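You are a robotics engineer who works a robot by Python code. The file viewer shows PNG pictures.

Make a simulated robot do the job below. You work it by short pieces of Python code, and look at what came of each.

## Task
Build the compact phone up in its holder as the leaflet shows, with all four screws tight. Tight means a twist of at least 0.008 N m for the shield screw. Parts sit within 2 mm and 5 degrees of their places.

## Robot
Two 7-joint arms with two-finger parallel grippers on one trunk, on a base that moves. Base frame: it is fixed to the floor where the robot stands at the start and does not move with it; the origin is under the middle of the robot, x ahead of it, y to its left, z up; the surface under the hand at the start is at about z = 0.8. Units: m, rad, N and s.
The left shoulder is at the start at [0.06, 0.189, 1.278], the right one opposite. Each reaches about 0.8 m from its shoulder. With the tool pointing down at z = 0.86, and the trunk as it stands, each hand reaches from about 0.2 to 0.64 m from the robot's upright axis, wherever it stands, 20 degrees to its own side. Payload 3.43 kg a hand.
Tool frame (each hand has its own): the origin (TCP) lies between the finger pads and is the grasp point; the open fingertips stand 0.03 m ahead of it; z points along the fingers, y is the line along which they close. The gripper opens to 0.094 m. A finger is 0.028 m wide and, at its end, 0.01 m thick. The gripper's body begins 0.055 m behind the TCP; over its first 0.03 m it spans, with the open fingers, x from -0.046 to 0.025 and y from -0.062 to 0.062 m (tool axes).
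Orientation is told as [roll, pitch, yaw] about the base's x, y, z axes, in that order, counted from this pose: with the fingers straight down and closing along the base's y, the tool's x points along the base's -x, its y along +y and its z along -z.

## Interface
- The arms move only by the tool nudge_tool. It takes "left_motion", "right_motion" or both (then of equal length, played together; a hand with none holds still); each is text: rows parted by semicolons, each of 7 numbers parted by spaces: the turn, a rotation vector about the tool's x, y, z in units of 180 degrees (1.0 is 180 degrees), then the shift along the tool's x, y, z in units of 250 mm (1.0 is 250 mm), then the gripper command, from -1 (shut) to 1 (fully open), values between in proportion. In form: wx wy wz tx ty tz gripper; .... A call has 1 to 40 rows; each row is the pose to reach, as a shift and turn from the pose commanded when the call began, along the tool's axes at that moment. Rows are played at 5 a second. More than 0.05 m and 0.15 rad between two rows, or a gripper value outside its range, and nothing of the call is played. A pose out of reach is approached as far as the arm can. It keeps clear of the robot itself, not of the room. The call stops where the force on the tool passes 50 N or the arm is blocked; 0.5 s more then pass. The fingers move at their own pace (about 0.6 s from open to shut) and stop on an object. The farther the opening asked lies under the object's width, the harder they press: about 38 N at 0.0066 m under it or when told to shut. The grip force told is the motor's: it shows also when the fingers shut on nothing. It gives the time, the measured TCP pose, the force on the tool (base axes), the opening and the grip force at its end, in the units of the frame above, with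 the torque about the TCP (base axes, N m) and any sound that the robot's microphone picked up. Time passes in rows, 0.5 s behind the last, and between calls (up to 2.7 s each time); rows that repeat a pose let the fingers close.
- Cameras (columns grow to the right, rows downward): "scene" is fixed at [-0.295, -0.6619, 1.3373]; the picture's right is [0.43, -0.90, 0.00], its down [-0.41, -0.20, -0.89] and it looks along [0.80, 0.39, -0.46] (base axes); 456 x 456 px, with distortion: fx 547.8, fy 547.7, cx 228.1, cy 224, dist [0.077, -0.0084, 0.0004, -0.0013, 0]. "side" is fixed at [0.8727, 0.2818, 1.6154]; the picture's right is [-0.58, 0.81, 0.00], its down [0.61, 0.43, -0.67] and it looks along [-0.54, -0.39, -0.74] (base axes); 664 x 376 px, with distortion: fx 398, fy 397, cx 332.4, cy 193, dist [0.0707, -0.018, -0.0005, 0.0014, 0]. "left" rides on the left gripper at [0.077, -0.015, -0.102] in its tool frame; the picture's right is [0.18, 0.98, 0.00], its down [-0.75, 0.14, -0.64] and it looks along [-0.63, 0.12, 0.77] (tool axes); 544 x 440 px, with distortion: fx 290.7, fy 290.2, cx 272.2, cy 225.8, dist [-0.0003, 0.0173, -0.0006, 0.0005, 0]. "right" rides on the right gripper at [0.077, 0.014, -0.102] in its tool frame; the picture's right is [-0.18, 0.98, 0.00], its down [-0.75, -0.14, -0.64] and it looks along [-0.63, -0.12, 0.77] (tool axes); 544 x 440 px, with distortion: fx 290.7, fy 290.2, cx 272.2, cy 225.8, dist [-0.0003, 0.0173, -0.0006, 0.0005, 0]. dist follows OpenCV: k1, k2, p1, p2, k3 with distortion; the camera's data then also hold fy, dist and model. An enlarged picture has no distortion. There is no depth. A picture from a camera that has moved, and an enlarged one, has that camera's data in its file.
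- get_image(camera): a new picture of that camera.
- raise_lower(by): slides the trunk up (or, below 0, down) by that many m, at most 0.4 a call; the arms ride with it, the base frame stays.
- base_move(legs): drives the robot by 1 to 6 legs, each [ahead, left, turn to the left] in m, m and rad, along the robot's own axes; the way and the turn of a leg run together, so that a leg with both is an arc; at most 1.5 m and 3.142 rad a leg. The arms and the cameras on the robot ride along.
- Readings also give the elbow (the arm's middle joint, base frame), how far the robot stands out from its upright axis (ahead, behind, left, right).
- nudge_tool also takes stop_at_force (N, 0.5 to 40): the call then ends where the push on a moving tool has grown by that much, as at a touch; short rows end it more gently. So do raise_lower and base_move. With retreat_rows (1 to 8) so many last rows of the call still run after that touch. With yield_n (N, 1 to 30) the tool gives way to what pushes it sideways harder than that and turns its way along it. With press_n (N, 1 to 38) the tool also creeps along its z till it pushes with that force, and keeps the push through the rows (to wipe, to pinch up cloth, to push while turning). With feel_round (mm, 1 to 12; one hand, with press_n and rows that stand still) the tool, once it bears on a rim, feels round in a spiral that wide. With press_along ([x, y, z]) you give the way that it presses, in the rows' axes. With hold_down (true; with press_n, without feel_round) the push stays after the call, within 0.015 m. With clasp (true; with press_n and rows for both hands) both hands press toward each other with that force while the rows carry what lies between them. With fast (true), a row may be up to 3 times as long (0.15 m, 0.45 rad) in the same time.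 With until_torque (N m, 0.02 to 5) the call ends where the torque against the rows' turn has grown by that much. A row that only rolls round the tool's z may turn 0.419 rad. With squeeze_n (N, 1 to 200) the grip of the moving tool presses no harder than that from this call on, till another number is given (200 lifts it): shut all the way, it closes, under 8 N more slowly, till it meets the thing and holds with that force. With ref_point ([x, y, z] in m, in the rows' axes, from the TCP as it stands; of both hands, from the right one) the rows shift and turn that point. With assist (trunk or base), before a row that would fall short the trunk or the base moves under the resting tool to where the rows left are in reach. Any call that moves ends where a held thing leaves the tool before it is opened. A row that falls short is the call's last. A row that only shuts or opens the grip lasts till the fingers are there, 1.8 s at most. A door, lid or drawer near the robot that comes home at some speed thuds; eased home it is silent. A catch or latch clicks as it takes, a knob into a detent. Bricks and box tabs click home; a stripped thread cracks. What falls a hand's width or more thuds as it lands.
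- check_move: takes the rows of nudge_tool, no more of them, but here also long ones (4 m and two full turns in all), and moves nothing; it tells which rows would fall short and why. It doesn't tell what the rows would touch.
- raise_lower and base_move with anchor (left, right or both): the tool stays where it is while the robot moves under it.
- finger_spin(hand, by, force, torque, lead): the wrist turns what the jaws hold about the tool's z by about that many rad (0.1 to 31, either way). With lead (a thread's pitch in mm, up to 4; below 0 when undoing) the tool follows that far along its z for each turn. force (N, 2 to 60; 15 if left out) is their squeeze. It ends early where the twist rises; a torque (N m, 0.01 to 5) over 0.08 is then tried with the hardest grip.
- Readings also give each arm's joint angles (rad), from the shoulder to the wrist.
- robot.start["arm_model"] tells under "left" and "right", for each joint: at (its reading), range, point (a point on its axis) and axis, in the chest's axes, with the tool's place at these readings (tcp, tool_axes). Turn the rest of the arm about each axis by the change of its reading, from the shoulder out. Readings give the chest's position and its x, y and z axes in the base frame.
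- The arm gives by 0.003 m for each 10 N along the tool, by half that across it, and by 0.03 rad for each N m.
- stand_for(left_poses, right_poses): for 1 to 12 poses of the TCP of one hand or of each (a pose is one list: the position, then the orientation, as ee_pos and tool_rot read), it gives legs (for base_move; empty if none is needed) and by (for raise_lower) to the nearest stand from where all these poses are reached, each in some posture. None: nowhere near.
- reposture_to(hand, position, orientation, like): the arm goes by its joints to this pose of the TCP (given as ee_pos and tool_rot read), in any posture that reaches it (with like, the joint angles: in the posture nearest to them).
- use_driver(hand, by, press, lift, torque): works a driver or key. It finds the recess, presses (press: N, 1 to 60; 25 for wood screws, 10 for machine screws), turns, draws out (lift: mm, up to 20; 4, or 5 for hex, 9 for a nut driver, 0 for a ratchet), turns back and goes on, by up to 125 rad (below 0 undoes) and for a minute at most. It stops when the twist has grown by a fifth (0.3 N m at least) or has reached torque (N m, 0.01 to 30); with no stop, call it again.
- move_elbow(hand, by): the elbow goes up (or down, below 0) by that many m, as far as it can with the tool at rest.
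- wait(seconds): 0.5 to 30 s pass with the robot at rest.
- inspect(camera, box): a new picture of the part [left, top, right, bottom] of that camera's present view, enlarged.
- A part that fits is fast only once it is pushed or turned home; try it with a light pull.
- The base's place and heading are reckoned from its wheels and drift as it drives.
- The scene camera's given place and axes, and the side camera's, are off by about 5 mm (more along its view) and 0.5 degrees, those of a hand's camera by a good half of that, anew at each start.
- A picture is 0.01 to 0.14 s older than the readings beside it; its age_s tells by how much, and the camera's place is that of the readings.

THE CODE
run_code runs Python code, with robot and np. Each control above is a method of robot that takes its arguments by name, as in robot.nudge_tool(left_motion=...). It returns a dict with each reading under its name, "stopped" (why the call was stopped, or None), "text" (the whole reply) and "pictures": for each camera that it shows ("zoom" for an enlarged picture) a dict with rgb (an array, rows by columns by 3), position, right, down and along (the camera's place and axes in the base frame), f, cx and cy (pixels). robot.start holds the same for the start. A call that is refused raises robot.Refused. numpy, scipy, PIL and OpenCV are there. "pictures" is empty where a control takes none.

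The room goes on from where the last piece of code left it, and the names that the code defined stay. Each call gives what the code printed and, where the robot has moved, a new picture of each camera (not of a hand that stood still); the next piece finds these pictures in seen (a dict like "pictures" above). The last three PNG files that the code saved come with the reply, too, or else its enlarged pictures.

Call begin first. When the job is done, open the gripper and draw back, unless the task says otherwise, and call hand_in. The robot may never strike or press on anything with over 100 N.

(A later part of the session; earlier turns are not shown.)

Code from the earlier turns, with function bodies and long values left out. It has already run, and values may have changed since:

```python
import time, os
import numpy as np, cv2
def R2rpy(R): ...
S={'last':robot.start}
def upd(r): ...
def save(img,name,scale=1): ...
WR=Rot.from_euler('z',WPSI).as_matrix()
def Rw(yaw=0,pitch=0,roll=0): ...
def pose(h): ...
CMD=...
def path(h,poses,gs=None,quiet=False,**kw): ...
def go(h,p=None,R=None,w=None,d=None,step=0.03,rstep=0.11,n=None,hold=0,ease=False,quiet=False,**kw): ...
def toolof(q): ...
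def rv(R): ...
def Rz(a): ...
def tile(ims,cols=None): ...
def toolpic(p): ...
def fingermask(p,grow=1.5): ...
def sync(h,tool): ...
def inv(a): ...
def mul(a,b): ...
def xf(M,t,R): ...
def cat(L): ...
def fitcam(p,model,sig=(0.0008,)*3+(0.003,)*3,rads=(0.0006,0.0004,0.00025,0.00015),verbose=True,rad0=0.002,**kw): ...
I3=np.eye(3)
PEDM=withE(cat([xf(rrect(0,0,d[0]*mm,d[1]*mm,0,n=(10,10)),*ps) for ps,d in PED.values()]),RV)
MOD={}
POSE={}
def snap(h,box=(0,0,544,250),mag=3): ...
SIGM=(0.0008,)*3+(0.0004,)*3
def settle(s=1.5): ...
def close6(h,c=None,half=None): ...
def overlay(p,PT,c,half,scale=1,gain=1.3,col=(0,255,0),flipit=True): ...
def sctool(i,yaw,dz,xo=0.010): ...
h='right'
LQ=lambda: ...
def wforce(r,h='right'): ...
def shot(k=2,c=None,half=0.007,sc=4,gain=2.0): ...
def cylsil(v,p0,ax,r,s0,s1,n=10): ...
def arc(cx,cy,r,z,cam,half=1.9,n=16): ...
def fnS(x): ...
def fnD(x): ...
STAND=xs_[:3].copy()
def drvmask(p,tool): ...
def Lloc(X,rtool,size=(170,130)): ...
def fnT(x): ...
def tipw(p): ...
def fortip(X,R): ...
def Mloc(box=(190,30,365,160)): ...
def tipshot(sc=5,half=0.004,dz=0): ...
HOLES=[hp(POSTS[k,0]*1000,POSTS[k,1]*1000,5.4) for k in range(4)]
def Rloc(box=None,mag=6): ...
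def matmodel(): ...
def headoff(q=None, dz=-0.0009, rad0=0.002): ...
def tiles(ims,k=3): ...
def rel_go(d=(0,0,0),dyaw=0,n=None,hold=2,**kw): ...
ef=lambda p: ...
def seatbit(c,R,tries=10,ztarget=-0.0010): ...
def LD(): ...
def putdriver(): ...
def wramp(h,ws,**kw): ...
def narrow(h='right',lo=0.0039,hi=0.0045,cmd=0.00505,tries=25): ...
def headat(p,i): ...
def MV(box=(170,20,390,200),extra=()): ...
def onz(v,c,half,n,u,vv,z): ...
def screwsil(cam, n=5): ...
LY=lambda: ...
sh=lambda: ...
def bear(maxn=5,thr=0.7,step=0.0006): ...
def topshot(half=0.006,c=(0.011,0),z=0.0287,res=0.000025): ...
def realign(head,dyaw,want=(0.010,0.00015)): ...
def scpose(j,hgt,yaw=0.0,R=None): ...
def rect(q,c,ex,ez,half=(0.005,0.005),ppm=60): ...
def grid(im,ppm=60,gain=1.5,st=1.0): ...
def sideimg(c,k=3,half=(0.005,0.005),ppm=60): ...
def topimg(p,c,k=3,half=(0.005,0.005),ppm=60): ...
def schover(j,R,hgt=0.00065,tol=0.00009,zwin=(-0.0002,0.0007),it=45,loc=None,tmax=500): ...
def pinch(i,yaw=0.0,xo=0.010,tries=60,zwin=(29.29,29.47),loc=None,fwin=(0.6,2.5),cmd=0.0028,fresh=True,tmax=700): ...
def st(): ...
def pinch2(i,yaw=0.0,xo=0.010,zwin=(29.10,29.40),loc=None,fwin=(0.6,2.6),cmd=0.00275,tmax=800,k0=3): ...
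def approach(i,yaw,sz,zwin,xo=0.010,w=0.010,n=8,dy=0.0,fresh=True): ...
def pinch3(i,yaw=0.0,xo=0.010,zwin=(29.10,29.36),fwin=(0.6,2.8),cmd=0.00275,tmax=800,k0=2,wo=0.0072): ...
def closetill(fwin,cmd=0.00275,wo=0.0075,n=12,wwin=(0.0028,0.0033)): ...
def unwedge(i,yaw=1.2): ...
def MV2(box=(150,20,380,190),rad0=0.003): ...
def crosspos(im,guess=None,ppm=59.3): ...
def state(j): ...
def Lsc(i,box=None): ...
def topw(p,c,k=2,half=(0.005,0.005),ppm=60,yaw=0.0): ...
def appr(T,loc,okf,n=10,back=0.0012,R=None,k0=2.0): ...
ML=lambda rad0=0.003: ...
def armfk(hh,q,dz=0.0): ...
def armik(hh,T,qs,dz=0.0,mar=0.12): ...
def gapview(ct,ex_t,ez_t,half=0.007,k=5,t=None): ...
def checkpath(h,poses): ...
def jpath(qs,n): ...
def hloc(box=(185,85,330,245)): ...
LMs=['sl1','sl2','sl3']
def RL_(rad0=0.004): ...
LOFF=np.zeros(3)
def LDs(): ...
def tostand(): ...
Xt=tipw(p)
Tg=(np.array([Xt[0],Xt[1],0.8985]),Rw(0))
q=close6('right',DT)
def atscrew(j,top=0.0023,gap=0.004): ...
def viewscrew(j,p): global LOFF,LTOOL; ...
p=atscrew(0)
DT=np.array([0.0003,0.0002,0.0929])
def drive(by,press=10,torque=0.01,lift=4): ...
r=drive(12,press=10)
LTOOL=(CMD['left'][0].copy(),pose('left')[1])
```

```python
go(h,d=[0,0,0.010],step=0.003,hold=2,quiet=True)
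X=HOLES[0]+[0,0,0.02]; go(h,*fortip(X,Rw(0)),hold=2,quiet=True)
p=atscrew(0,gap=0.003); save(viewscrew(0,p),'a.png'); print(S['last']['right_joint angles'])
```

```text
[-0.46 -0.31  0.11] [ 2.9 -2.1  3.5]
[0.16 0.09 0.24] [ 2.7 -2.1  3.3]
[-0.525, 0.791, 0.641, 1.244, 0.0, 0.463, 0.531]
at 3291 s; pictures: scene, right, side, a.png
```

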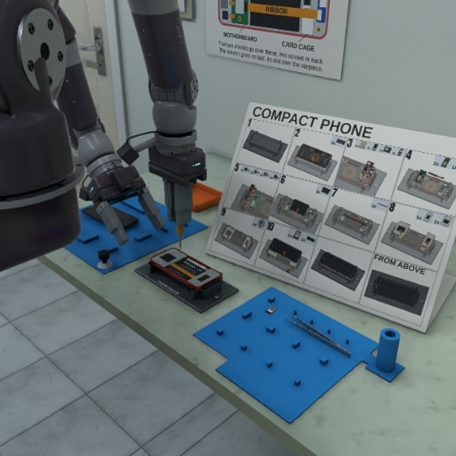

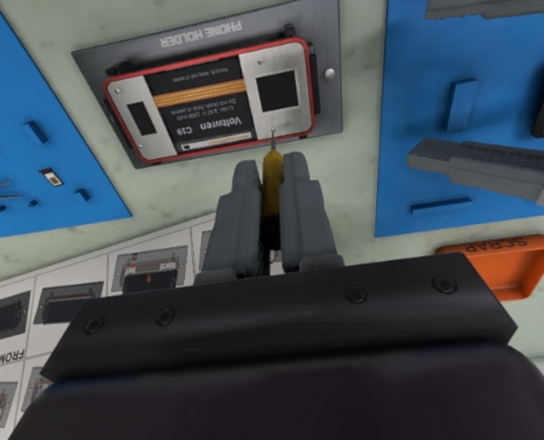

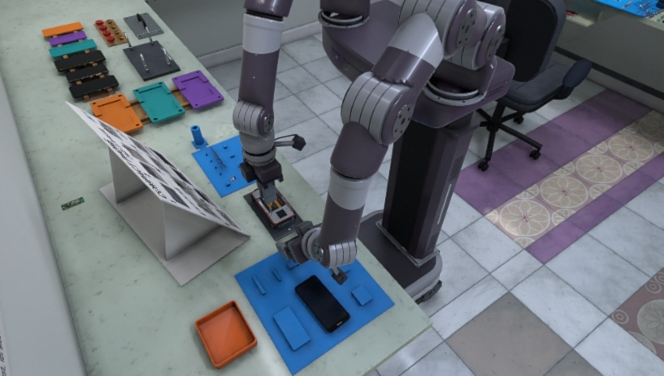

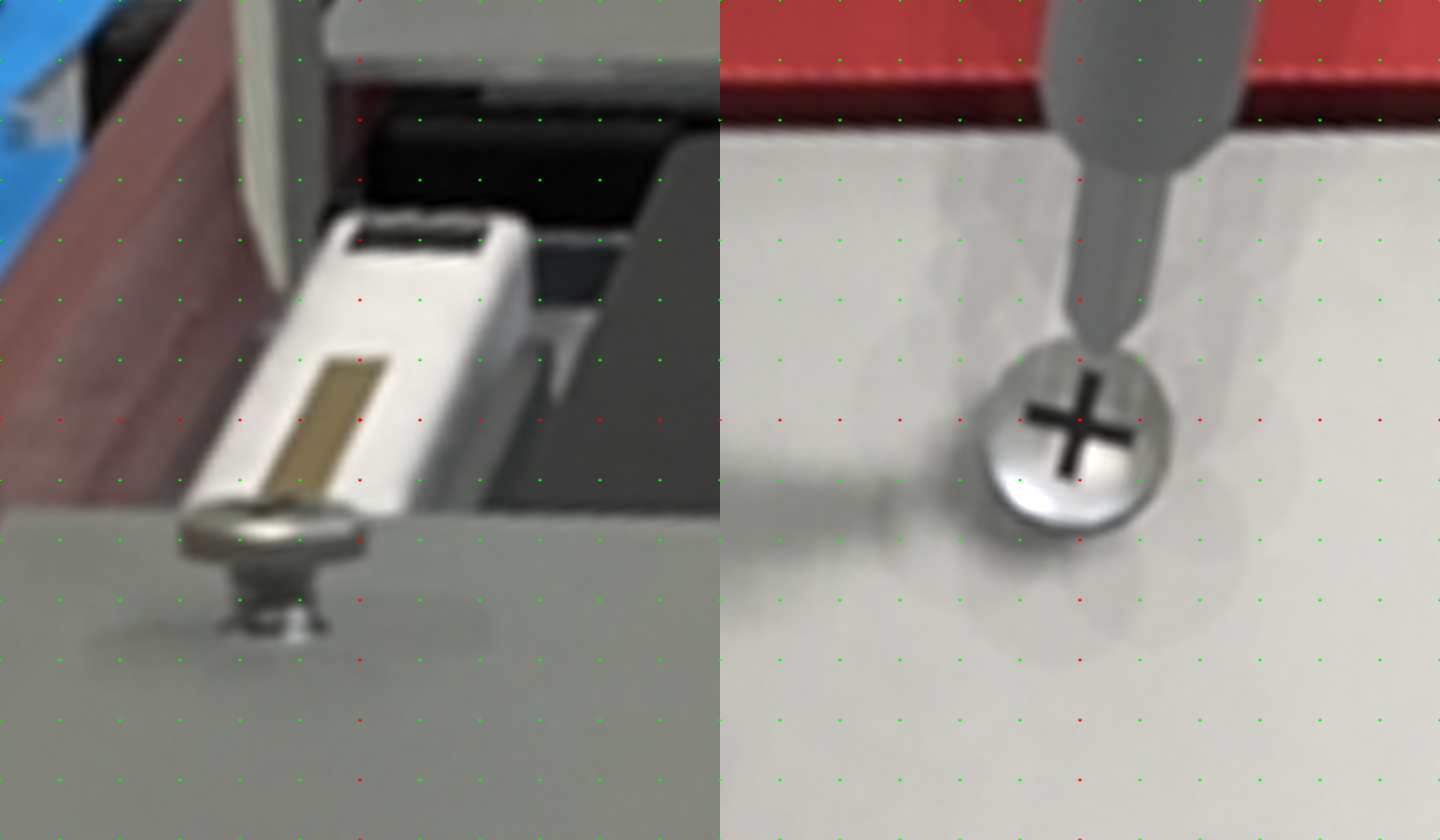

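```python
DT=np.array([0.00062,0.0001,0.0929])
def align(j,top,yaw,gap=0.001,tol=0.00018,n=14,verbose=True):
    R=Rw(yaw); X=HOLES[j]+[0,0,top+gap]; T=fortip(X,R); hist=[]
    for k in range(n):
        path(h,[(T[0]+[0,0,0.0015],T[1])]*2+[(T[0]+[0,0,0.0006],T[1])]+[T]*5,quiet=True)
        p=RL_(0.002); e=tipw(p)-X; hist.append(np.round(e*1000,2).tolist()); assert p['q_fit']>0.45
        if np.hypot(*e[:2])<tol: break
        CMD[h]=(CMD[h][0]+e/(k+1.6),CMD[h][1])
    if verbose: print(hist)
    return p
def side(j,k=2,sc=60,half=(0.004,0.004),z=0.002):
    global LTOOL,LOFF
    LTOOL=(CMD['left'][0].copy(),pose('left')[1]); return grid(sideimg(HOLES[j]+[0,0,z],half=half,k=k,ppm=sc),sc)
LOFF=np.zeros(3)
sync(h,p['tool']); p=align(0,0.0021,0.0); a=side(0)
r=go(h,n=1,hold=7,quiet=True,press_n=3); print(np.round(wforce(r),1),r['stopped'],[l for l in r['text'].split('\n') if not l.startswith(('left','right','chest','stands','robot x','trunk'))])
p=RL_(); print(np.round((tipw(p)-HOLES[0])*1000,2)); b=side(0)
save(tile([a,b,grid(topimg(p,HOLES[0]+[0,0,0.0021],half=(0.004,0.004)),gain=1.4)]),'a.png')
```

```text
[[-0.1, -0.27, 0.43], [0.5, 0.2, -0.44], [0.38, -0.1, -0.34], [-0.44, 0.29, -0.26], [-0.62, -0.05, 0.17], [-0.06, 0.34, 0.27], [-0.22, 0.01, -0.19], [-0.38, -0.31, -0.09], [0.24, 0.11, 0.06], [0.08, -0.18, -0.43], [-0.03, -0.45, 0.18], [-0.36, 0.24, -0.21], [-0.11, 0.21, -0.06], [-0.15, 0.01, 0.3]]
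[ 0.1 -0.2  2.2] None ['time: 3316.4']
[ 0.07 -0.11  0.82]
at 3316 s; pictures: scene, right, side, a.png
```

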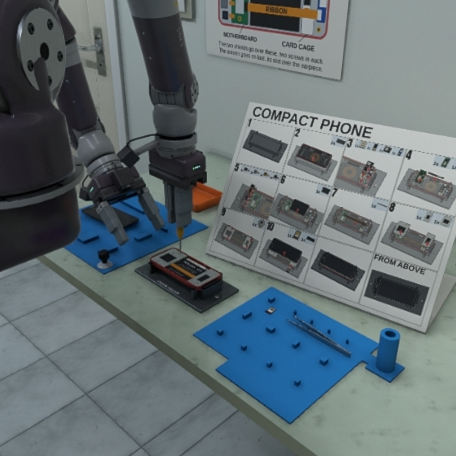

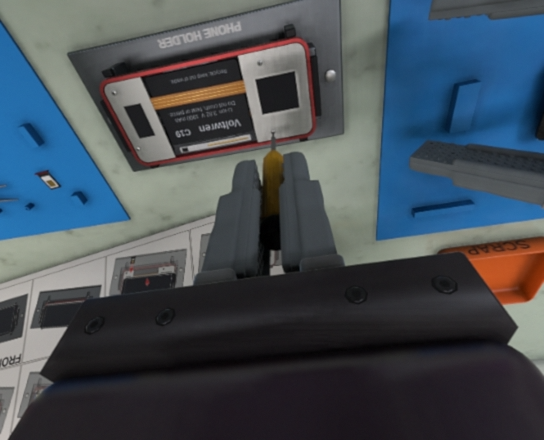

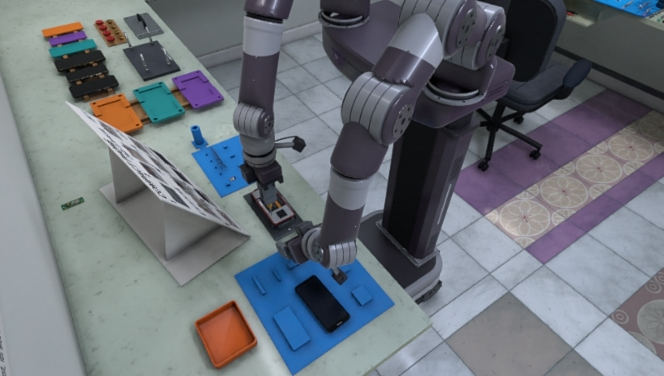

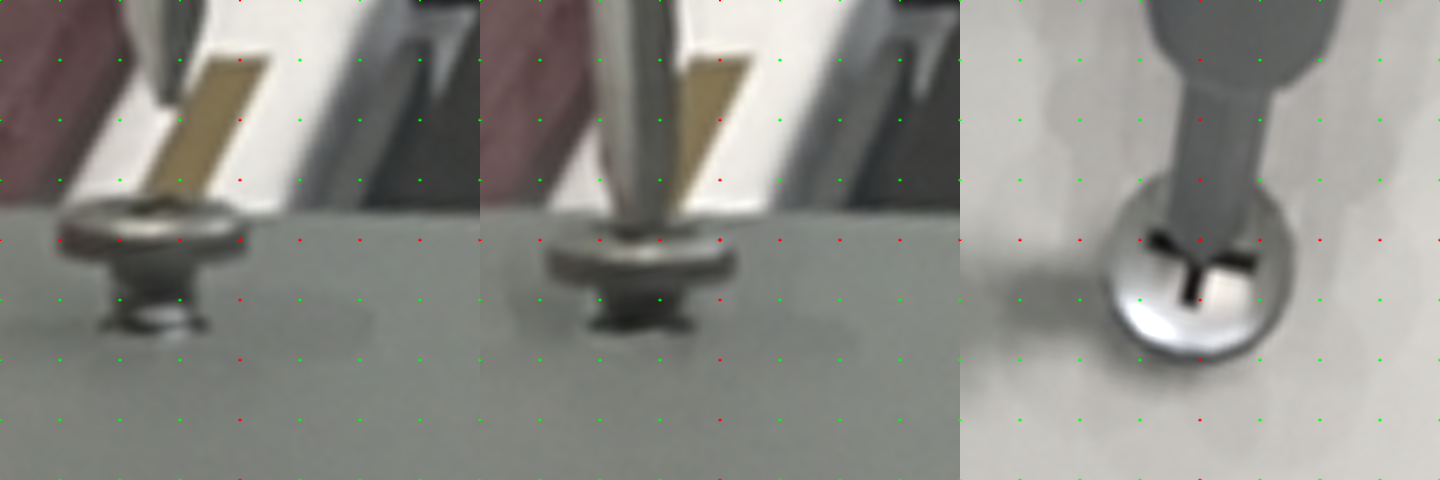

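```python
def turn(dyaw,press=6,step=0.14,hold=1,until=None,pre=2):
    X=mul(CMD[h],(DT,I3))[0]; R0=CMD[h][1]; n=max(1,int(np.ceil(abs(dyaw)/step)))
    ps=[fortip(X,R0)]*pre+[fortip(X,Rz(dyaw*(i+1)/n)@R0) for i in range(n)]; ps+=[ps[-1]]*hold
    kw={} if until is None else {'until_torque':until}
    y0=R2rpy(pose(h)[1])[2]; r=path(h,ps,quiet=True,press_n=press,**kw); y1=R2rpy(pose(h)[1])[2]
    print('  turned %.2f'%(((y1-y0+np.pi-dyaw)%(2*np.pi))-np.pi+dyaw),'F',np.round(wforce(r),1),'T',r['right_wrist_torque'],'j7',r['right_joint angles'][6],r['stopped'],[l for l in r['text'].split('\n') if 'heard' in l]); return r
r=turn(-2.2,until=0.02); a=side(0)
p=RL_(); print(np.round((tipw(p)-HOLES[0])*1000,2),p['q_fit'])
save(tile([a,grid(topimg(p,HOLES[0]+[0,0,0.0017],half=(0.004,0.004)),gain=1.4)]),'a.png')
```

```text
Traceback (most recent call last):
  File "code283", line 7, in <module>
    r=turn(-2.2,until=0.02); a=side(0)
  File "code283", line 6, in turn
    print('  turned %.2f'%(((y1-y0+np.pi-dyaw)%(2*np.pi))-np.pi+dyaw),'F',np.round(wforce(r),1),'T',r['right_wrist_torque'],'j7',r['right_joint angles'][6],r['stopped'],[l for l in r['text'].split('\n') if 'heard' in l]); return r
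                                                                                   ~~~~~~^^^
  File "code154", line 1, in wforce
    def wforce(r,h='right'): return WR.T@np.array(r[h+'_mean force'])
                                                  ~^^^^^^^^^^^^^^^^^
KeyError: 'right_mean force'
at 3320 s; pictures: scene, right, side
```

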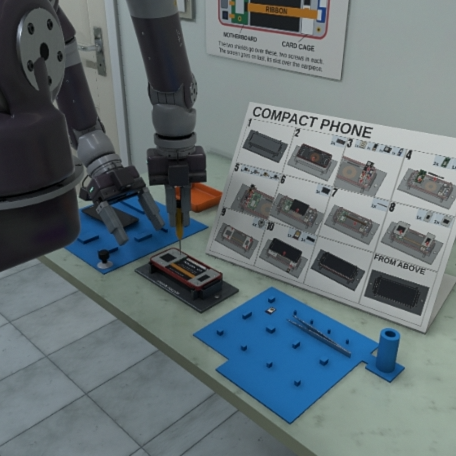

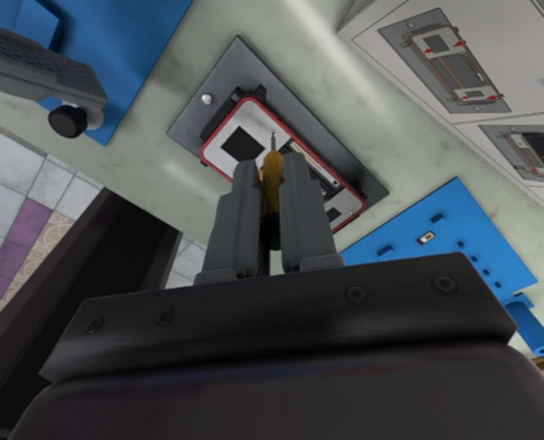

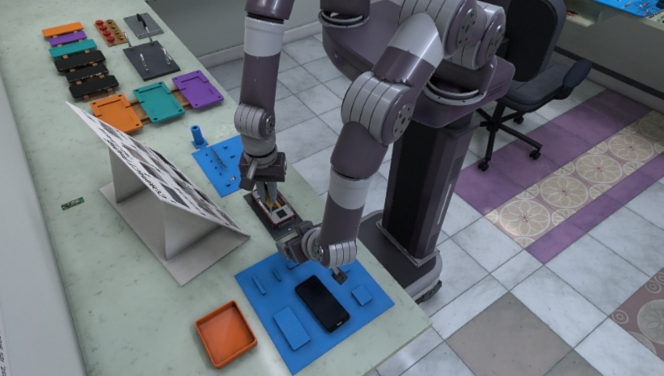

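```python
print('\n'.join(l for l in S['last']['text'].split('\n') if not l.startswith(('left','chest','stands','robot x','trunk'))))
def wforce(r,h='right'): return WR.T@np.array(r[h+'_mean force'] if h+'_mean force' in r else r[h+'_force'])
a=side(0); print(np.round(wforce(settle(1.0)),1))
p=RL_(0.006); print(np.round((tipw(p)-HOLES[0])*1000,2),p['q_fit'])
save(tile([a,grid(topimg(p,HOLES[0]+[0,0,0.0017],half=(0.004,0.004)),gain=1.4)]),'a.png')
```

```text
time: 3320.4
right_ee_pos: [0.4474, -0.2098, 0.9254]
right_tool_rot: [0.004, -0.01, -2.539]
right_force: [0.5, -2.2, 5.7]
right_wrist_torque: [-0.16, 0.08, 0.03]
right_gripper_width: 0.0124
right_gripper_force: 34.6
right_joint angles: [-0.531, 0.81, 0.634, 1.237, -0.019, 0.464, 2.756]
right_elbow: [0.2969, -0.2396, 1.3583]
right joints allow a turn about the tool's z of: [0.175, -5.76]
[ 0.2 -1.2  6. ]
[-0.04  0.11  1.06] 0.7473684210526316
at 3321 s; pictures: scene, side, a.png
```

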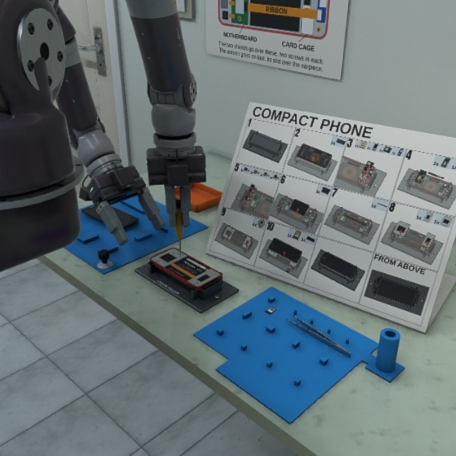

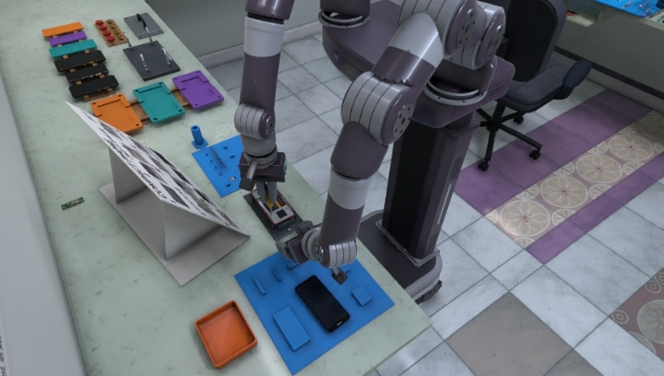

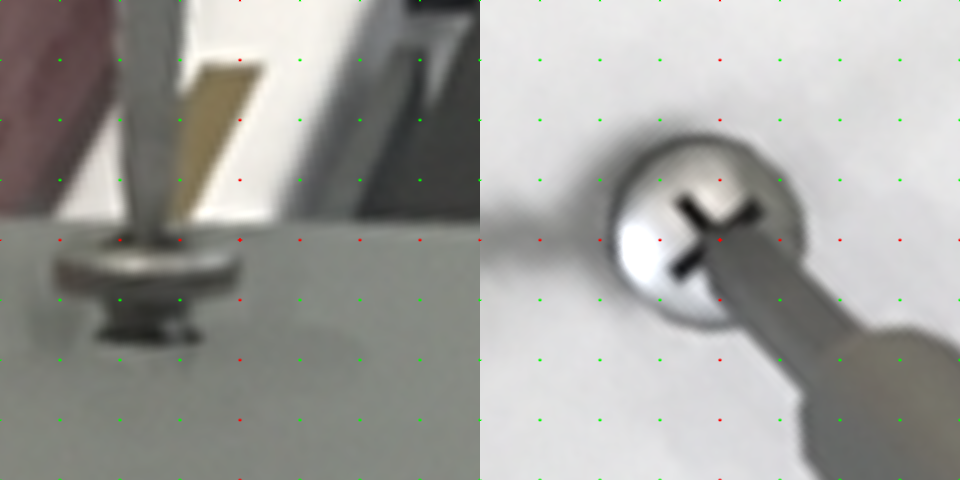

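```python
def liftout(j):
    go(h,d=[0,0,0.0065],n=2,hold=3,quiet=True); p=RL_(0.005); assert p['q_fit']>0.45; sync(h,p['tool']); return p
def yawto(j,y0,y1,top):
    X=HOLES[j]+[0,0,top+0.004]; n=int(np.ceil(abs(y1-y0)/0.14)); ys=np.linspace(y0,y1,n+1)[1:]
    for c in range(0,n,20):
        ps=[fortip(X,Rw(y)) for y in ys[c:c+20]]; r=path(h,ps+([ps[-1]]*3 if c+20>=n else []),quiet=True); assert not r['stopped']
    p=RL_(0.005); assert p['q_fit']>0.45; sync(h,p['tool']); return p
p=liftout(0); ims=[side(0)]; print(np.round((tipw(p)-HOLES[0])*1000,2))
p=yawto(0,-2.2,3.4,0.002); print(S['last']['right_joint angles'],np.round((tipw(p)-HOLES[0])*1000,2))
p=align(0,0.0020,3.4,tol=0.00025); ims.append(side(0))
r=go(h,n=1,hold=7,quiet=True,press_n=3); ims.append(side(0))
for k in range(2):
    r=turn(-2.8,until=0.02,pre=2 if k==0 else 0)
    if r['stopped']: break
ims.append(side(0)); save(tile(ims),'a.png')
```

```text
[0.29 0.44 4.59]
[-0.522, 0.787, 0.639, 1.253, 0.012, 0.459, -2.878] [ 0.07 -0.1   6.29]
[[-0.41, -0.07, 0.29], [0.38, 0.48, -0.31], [-0.04, -0.11, 0.41]]
  turned -2.80 F [ 0.  -0.4  6.9] T [-0.01, 0.0, 0.01] j7 -0.052 None []
  turned -2.80 F [-1.1 -0.6  6.1] T [0.0, 0.07, 0.0] j7 2.728 None []
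at 3348 s; pictures: scene, side, a.png
```

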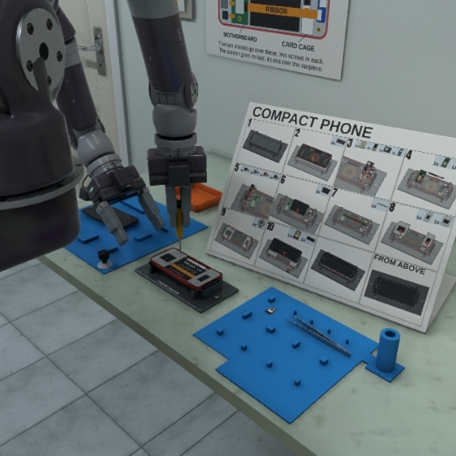

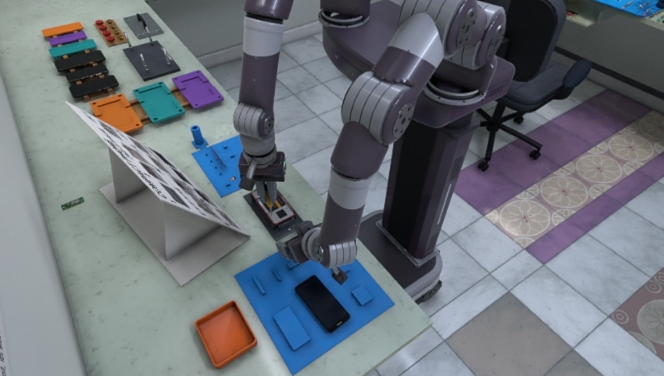

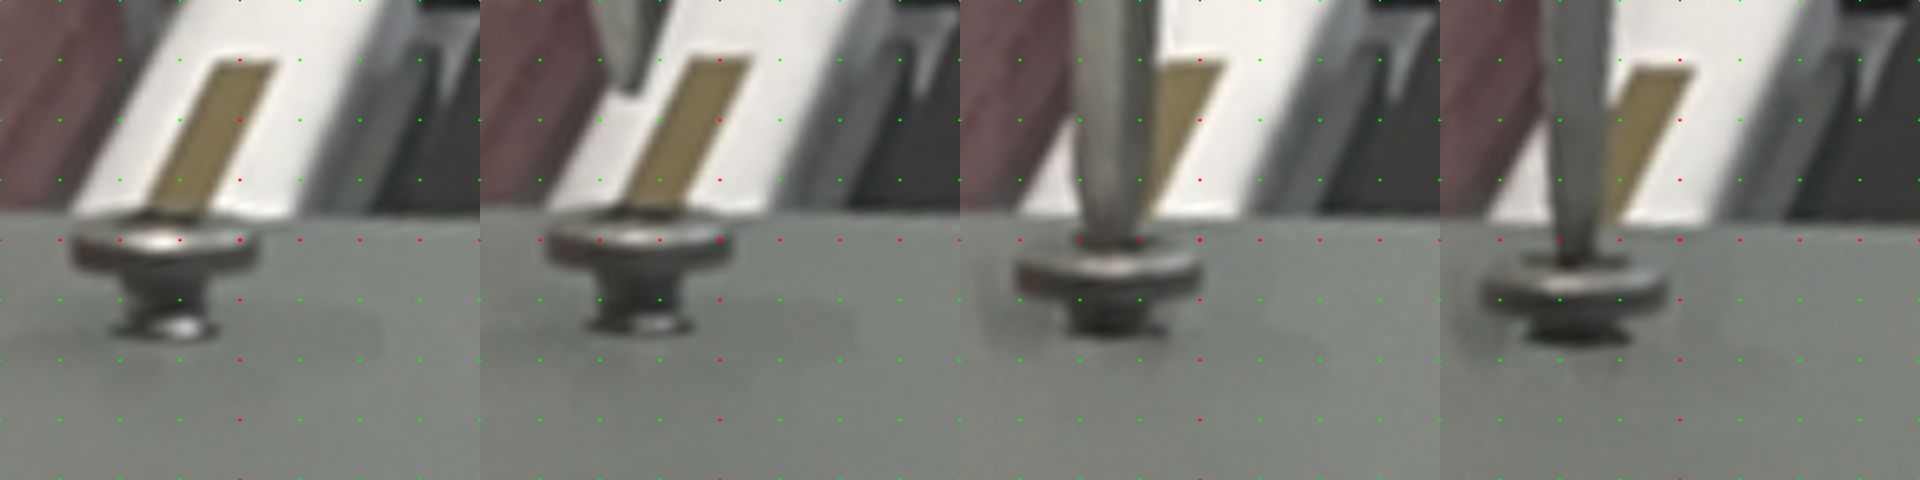

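```python
def twist(n=20):
    v=[]
    for k in range(n):
        r=settle(0.5); v.append(r['right_wrist_torque'][2])
    return np.mean(v),np.std(v),v
t0=time.time(); print(twist(24),time.time()-t0)
p=liftout(0); print(twist(24)); save(side(0,k=4),'a.png')
```

```text
(np.float64(-0.007916666666666667), np.float64(0.020812489572903627), [0.01, -0.04, 0.01, 0.0, -0.04, 0.02, 0.02, -0.02, -0.03, -0.01, 0.01, -0.03, -0.02, 0.01, -0.02, -0.04, 0.0, 0.0, 0.03, -0.01, 0.02, -0.01, -0.03, -0.02]) 28.696333408355713
(np.float64(0.000416666666666667), np.float64(0.020912350152216007), [0.0, -0.01, 0.01, -0.01, -0.04, 0.04, 0.01, -0.02, 0.01, -0.01, 0.01, 0.01, 0.01, 0.01, -0.01, -0.02, 0.03, -0.04, 0.03, 0.0, -0.03, 0.01, -0.01, 0.03])
at 3373 s; pictures: scene, right, side, a.png
```

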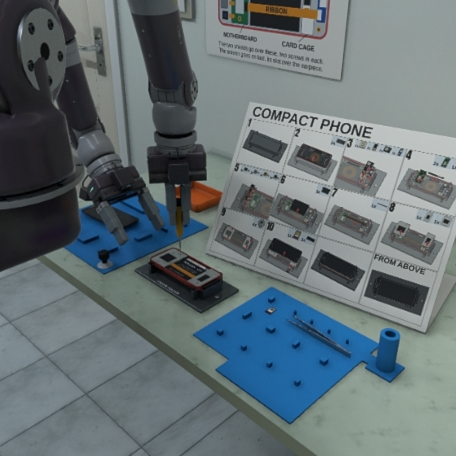

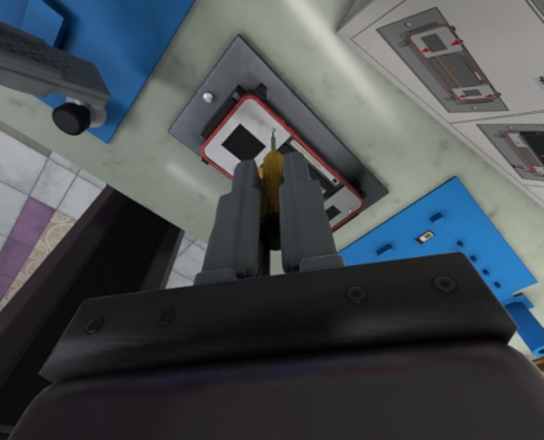

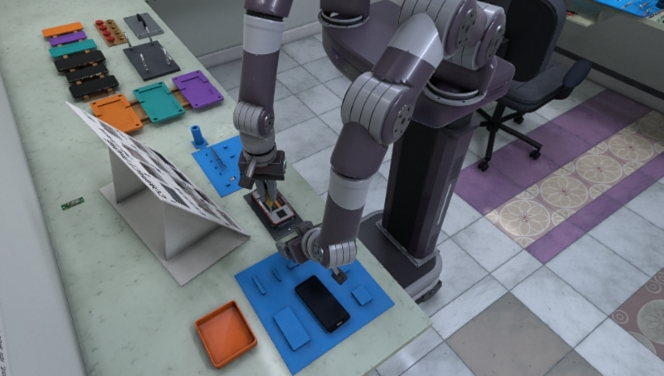

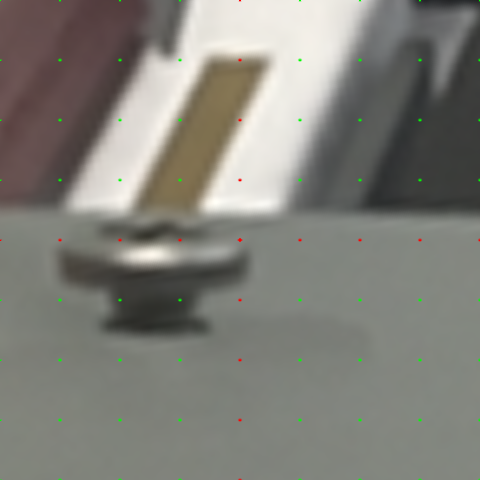

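```python
def turn(dyaw,press=6,step=0.14,hold=0,until=None,pre=0):
    X=mul(CMD[h],(DT,I3))[0]; R0=CMD[h][1]; n=max(1,int(np.ceil(abs(dyaw)/step-1e-6)))
    ps=[fortip(X,R0)]*pre+[fortip(X,Rz(dyaw*(i+1)/n)@R0) for i in range(n)]; ps+=[ps[-1]]*hold
    kw={} if until is None else {'until_torque':until}
    j0=S['last']['right_joint angles'][6]; r=path(h,ps,quiet=True,press_n=press,**kw); j1=r['right_joint angles'][6]
    print('  turned %.2f'%(j1-j0),'F',np.round(wforce(r),1),'j7',j1,r['stopped'],[l for l in r['text'].split('\n') if 'heard' in l]); r['dj']=j1-j0; return r
def curyaw(j):
    return YAW0[j]-S['last']['right_joint angles'][6]
YAW0={0:0.53}
def seat(j,top,y1=None):
    y0=curyaw(j); y1=YAW0[j]+2.85 if y1 is None else y1
    yawto(j,y0,y1,top); p=align(j,top,y1,tol=0.00025,verbose=False)
    r=go(h,n=1,hold=7,quiet=True,press_n=3); p=RL_(0.004); e=(tipw(p)-HOLES[j])*1000; print('  seated',np.round(e,2),np.round(wforce(r),1))
    assert np.hypot(*e[:2])<0.6; return e
ims=[]
for top,step in ((0.0018,0.14),(0.0015,0.075)):
    seat(0,top)
    for k in range(2):
        r=turn(-2.8,step=step,until=0.02,pre=2 if k==0 else 0)
        if r['stopped']: break
    ims.append(side(0)); liftout(0); ims.append(side(0,k=3))
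    if r['stopped']: break
save(tile(ims),'a.png')
```

```text
seated [-0.08  0.13  0.26] [-0.3 -0.6  1.8]
  turned 2.79 F [-0.7 -1.9  4.6] j7 -0.049 None []
  turned 2.79 F [-0.7 -0.4  5.3] j7 2.737 None []
  seated [0.3  0.08 0.7 ] [-0.1  0.4  2. ]
  turned 2.81 F [-0.4  0.8  5.2] j7 -0.045 None []
  turned 2.79 F [-0.6 -0.5  5.4] j7 2.742 None []
at 3438 s; pictures: scene, side, a.png
```

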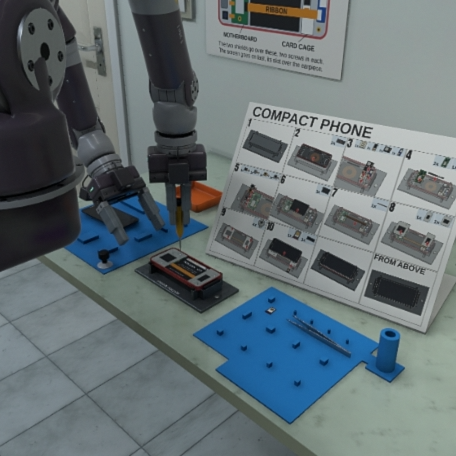

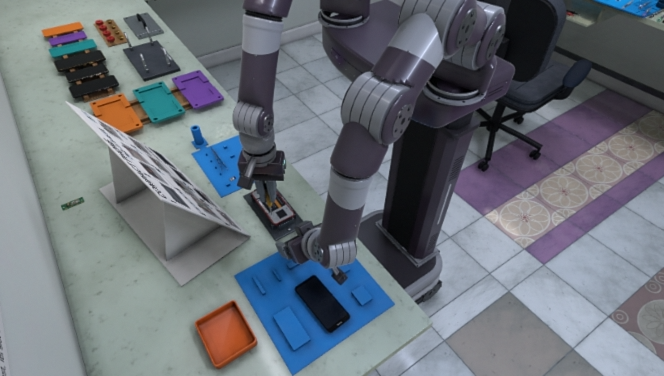

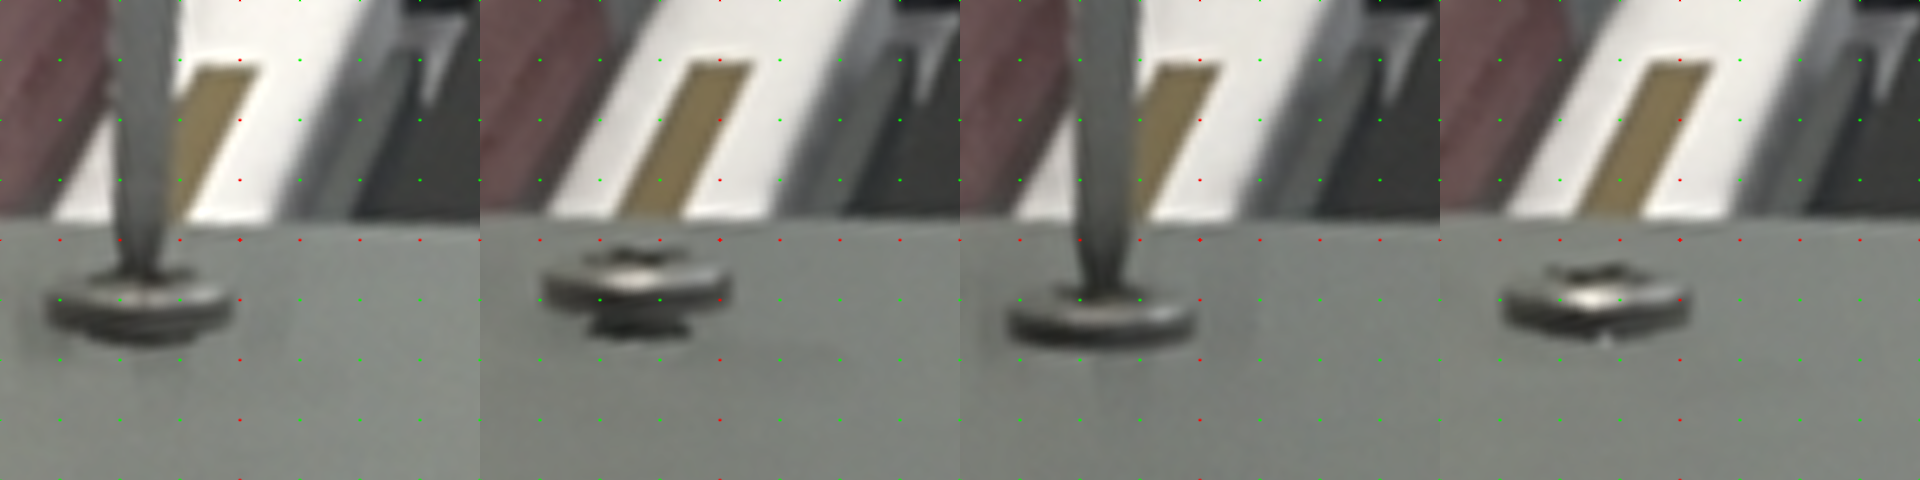

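```python
seat(0,0.0012)
r=turn(-2.0,step=0.06,until=0.02,pre=2); tot=r['dj']
while not r['stopped'] and S['last']['right_joint angles'][6]<2.35:
    m=twist(30)[0]; print('   at %.2f twist %.4f'%(tot,m))
    if m>0.011: break
    r=turn(-0.5,step=0.025,until=0.02); tot+=r['dj']
print(tot,r['text'] if r['stopped'] else '')
print(twist(50)[:2]); save(side(0,k=3),'a.png')
```

```text
seated [-0.19  0.07 -0.21] [-0.3 -0.   1.7]
  turned 2.00 F [-0.8 -0.2  6.6] j7 -0.869 None []
   at 2.00 twist -0.0020
  turned 0.50 F [-0.4 -0.6  3.5] j7 -0.37 None []
   at 2.50 twist -0.0010
  turned 0.50 F [-2.1 -0.3  3.8] j7 0.134 None []
   at 3.00 twist 0.0047
R t=3523 cmd [ 23.24  35.04 926.65] [ 0.    0.   -0.12] rd-cmd [ 0.5  1.  -2.7] F [ 0.1 -0.3  0.4] w=12.3 gf=33.8 STOP: stopped in row 6 (right hand): the torque grew by the amount asked; the commanded pose is  
   CMD reset to reading [ 23.8  36.1 923.9]
  turned 0.11 F [ 0.1 -0.3  0.4] j7 0.241 stopped in row 6 (right hand): the torque grew by the amount asked; the commanded pose is now the measured one []
3.107 time: 3522.8
left_ee_pos: [0.4798, -0.095, 0.858]
left_tool_rot: [-0.003, -0.796, -1.912]
left_force: [-0.1, 0.2, -0.4]
left_wrist_torque: [0.0, -0.03, -0.01]
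left_gripper_width: 0.0747
left_gripper_force: 0.1
left_joint angles: [0.276, 1.07, 0.815, 1.019, 1.087, 0.885, -2.845]
left_elbow: [0.4293, 0.0465, 1.2564]
right_ee_pos: [0.4494, -0.2109, 0.9239]
right_tool_rot: [0.005, 0.002, -0.063]
right_force: [0.0, -0.3, 0.4]
right_wrist_torque: [0.02, 0.02, 0.0]
right_gripper_width: 0.0123
right_gripper_force: 33.8
right_joint angles: [-0.522, 0.838, 0.574, 1.283, 0.012, 0.443, 0.241]
right_elbow: [0.3028, -0.2402, 1.3581]
right joints allow a turn about the tool's z of: [2.618, -3.142]
trunk travel left (down, up): [-0.835, 0.155]
robot x, y, heading: [0.0306, -0.0965, -0.331]
stands out: [0.487, 0.245, 0.349, 0.277]
chest position: [0.0344, -0.0953, 1.263]
chest axes: [[0.9451, -0.3267, -0.0021], [0.3267, 0.9451, -0.001], [0.0023, 0.0002, 1.0]]
stopped in row 6 (right hand): the torque grew by the amount asked; the commanded pose is now the measured one
(np.float64(0.0046), np.float64(0.022289908030317218))
at 3548 s; pictures: scene, right, side, a.png
```

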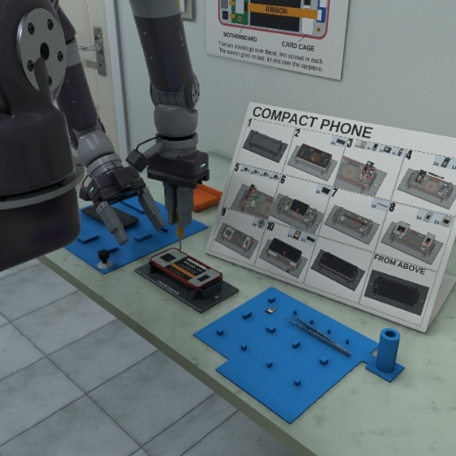

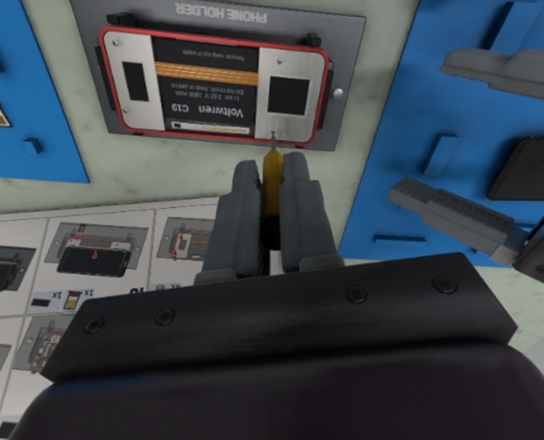

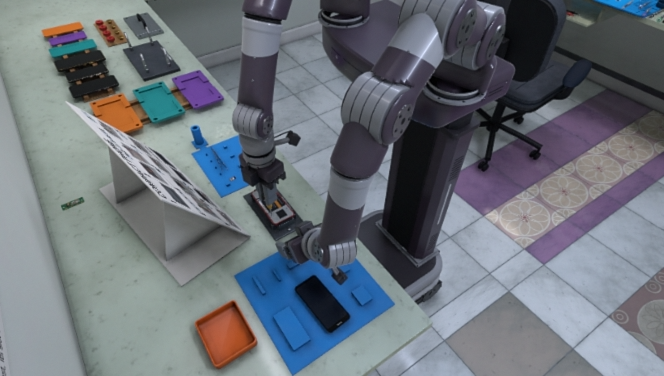

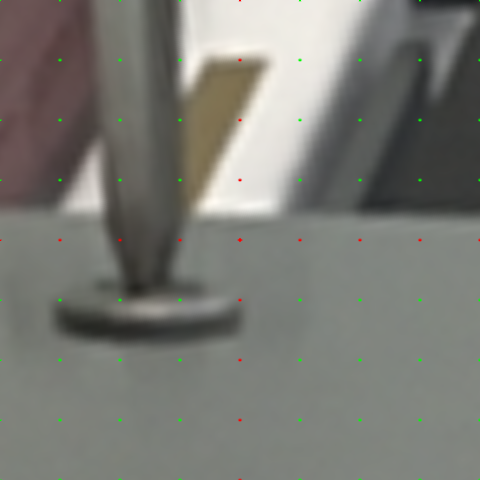

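```python
r=turn(0.7,step=0.07,pre=4)
r=turn(-0.95,step=0.025,until=0.02,pre=0); print(r['right_joint angles'][6])
save(side(0,k=3),'a.png')
```

```text
turned -0.71 F [-0.4  0.8  3.8] j7 -0.469 None []
R t=3560 cmd [ 23.65  35.83 923.9 ] [0.005 0.002 0.026] rd-cmd [ 1.2 -1.2  0.5] F [-0.4 -0.3  0.4] w=12.3 gf=33.3 STOP: stopped in row 30 (right hand): the torque grew by the amount asked; the commanded pose is 
   CMD reset to reading [ 24.9  34.7 924.4]
  turned 0.71 F [-0.4 -0.3  0.4] j7 0.246 stopped in row 30 (right hand): the torque grew by the amount asked; the commanded pose is now the measured one []
0.246
at 3560 s; pictures: scene, side, a.png
```

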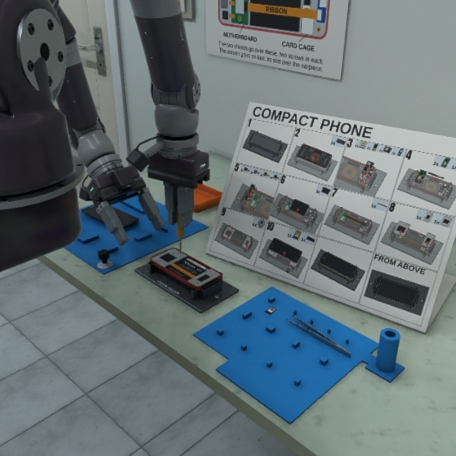

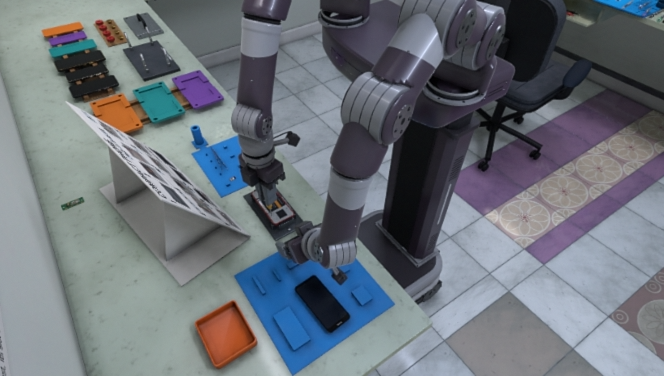

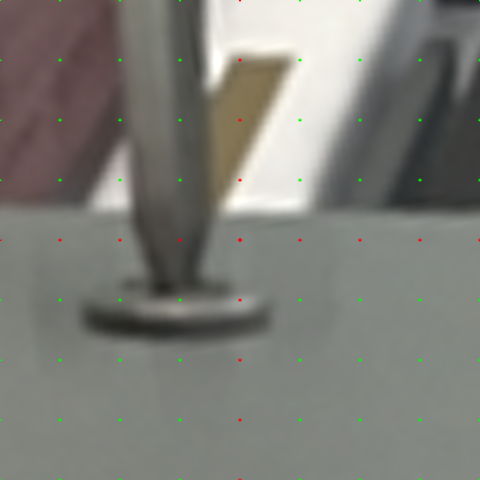

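```python
def tofree(j):
    liftout(j); y=curyaw(j); yawto(j,y,0.0,0.006)
def goscrew(j):
    go(h,d=[0,0,0.006],quiet=True); p=atscrew(j,gap=0.004); YAW0[j]=S['last']['right_joint angles'][6]; sync(h,p['tool']); return p
def rundown(j,tops=(0.0023,0.0020,0.0017)):
    ims=[side(j,k=2,half=(0.003,0.004))]; tot=0
    for top in tops:
        seat(j,top)
        for k in range(2):
            r=turn(-2.8,step=0.14,until=0.02,pre=2 if k==0 else 0); tot+=r['dj']
            if r['stopped']: break
        liftout(j); ims.append(side(j,k=3,half=(0.003,0.004)))
        if r['stopped']: break
    return ims,tot
tofree(0); p=goscrew(3); print(YAW0)
ims,tot=rundown(3); print(tot); save(tile(ims),'a.png')
```

```text
[-0.5   0.13 -0.02] [-0.5  0.5 -5.1]
[ 0.01 -0.   -0.53] [-0.4  0.6 -5. ]
{0: 0.53, 3: 0.374}
  seated [0.03 0.24 2.03] [-0.1 -0.5  2.6]
  turned 2.81 F [ 1.3 -2.2  4.1] j7 -0.068 None []
  turned 2.80 F [ 0.5 -1.5  5.4] j7 2.733 None []
  seated [ 0.24 -0.02  1.57] [ 0.6 -0.3  2.4]
  turned 2.79 F [-0.9  0.5  6.9] j7 -0.105 None []
  turned 2.79 F [-0.7  1.3  4.9] j7 2.683 None []
  seated [-0.02  0.45  1.27] [-0.5  0.1  2. ]
  turned 2.81 F [ 1.4 -0.4  5.8] j7 -0.061 None []
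  turned 2.82 F [-0.3 -1.5  5.5] j7 2.761 None []
16.827
at 3655 s; pictures: scene, right, side, a.png
```

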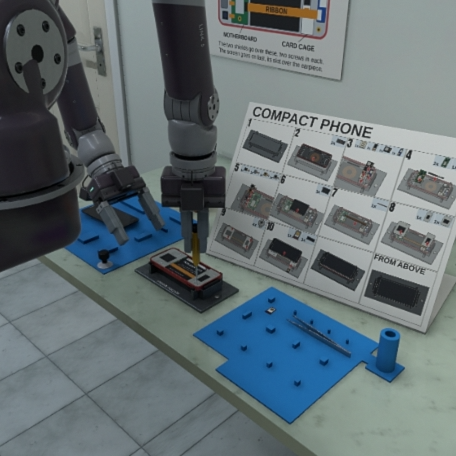

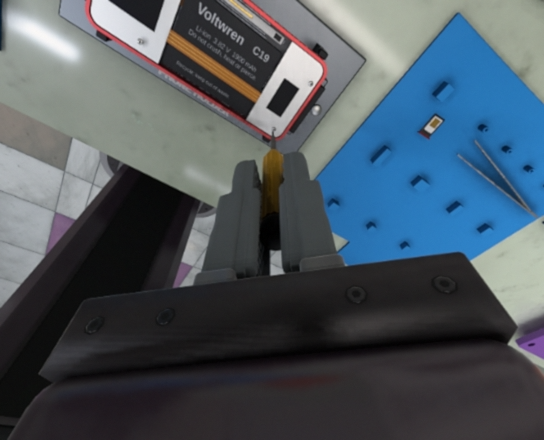

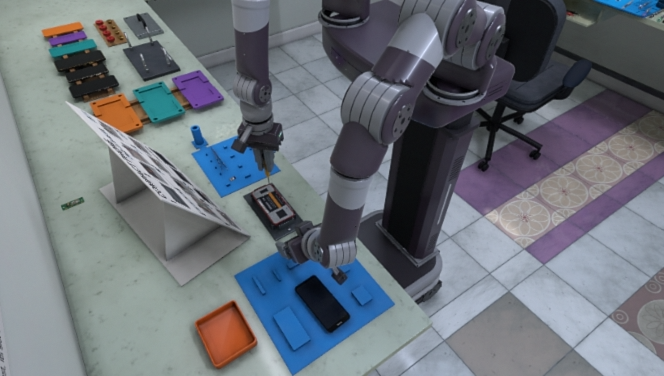

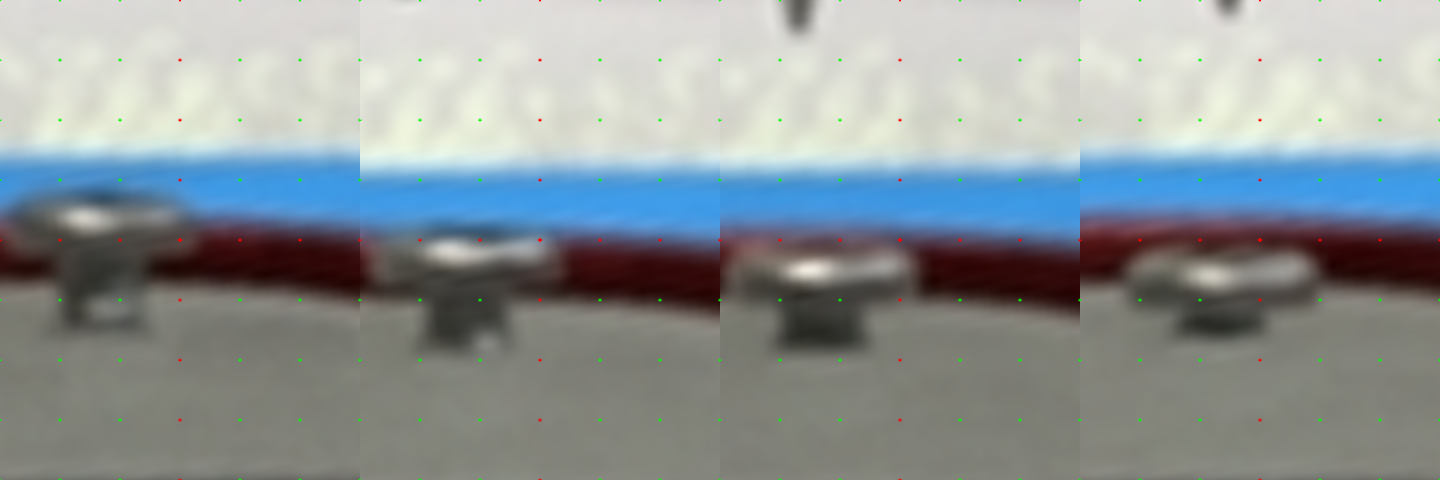

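```python
def finish(j,tot,fastto=21.0):
    top=max(0.0023-tot*0.000056,0.001); r=None
    for s_ in range(3):
        seat(j,top); first=True
        while S['last']['right_joint angles'][6]<2.6:
            room=2.8-S['last']['right_joint angles'][6]
            if tot<fastto-0.3: d=min(room,2.8,fastto-tot); r=turn(-d,step=0.075,until=0.02,pre=2 if first else 0)
            else: d=min(room,0.95 if first else 1.0); r=turn(-d,step=0.025,until=0.02,pre=2 if first else 0)
            first=False; tot+=r['dj']
            if r['stopped']: break
        if r['stopped']: break
        liftout(j); top=max(0.0023-tot*0.000056,0.001)
    print('total',tot); assert r['stopped'] and 'torque' in r['stopped']
    j1=r['right_joint angles'][6]; a=side(j,k=3,half=(0.003,0.004))
    if j1>-2.2 and j1<2.65:
        turn(0.6,step=0.07,pre=4); r=turn(-0.85,step=0.025,until=0.02); print('stops',j1,r['right_joint angles'][6],r['stopped'])
    return a,r
a,r=finish(3,tot); liftout(3); save(tile([a,side(3,k=3,half=(0.003,0.004))]),'a.png')
```

```text
seated [-0.03  0.03  1.01] [-0.2  0.   1.6]
  turned 2.77 F [-0.3  0.4  5.9] j7 -0.08 None []
  turned 1.42 F [-0.7 -0.2  5.2] j7 1.337 None []
  turned 0.99 F [-0.3 -0.6  5.6] j7 2.332 None []
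  turned 0.43 F [-0.6 -0.1  7.5] j7 2.765 None []
  seated [-0.37  0.49  0.59] [-0.6  0.1  2.3]
Traceback (most recent call last):
  File "code291", line 18, in <module>
    a,r=finish(3,tot); liftout(3); save(tile([a,side(3,k=3,half=(0.003,0.004))]),'a.png')
        ~~~~~~^^^^^^^
  File "code291", line 4, in finish
    seat(j,top); first=True
    ~~~~^^^^^^^
  File "code287", line 14, in seat
    assert np.hypot(*e[:2])<0.6; return e
           ^^^^^^^^^^^^^^^^^^^^
AssertionError
at 3714 s; pictures: scene, right, side, 13170_zoom.png, 13171_zoom.png, 13172_zoom.png
```

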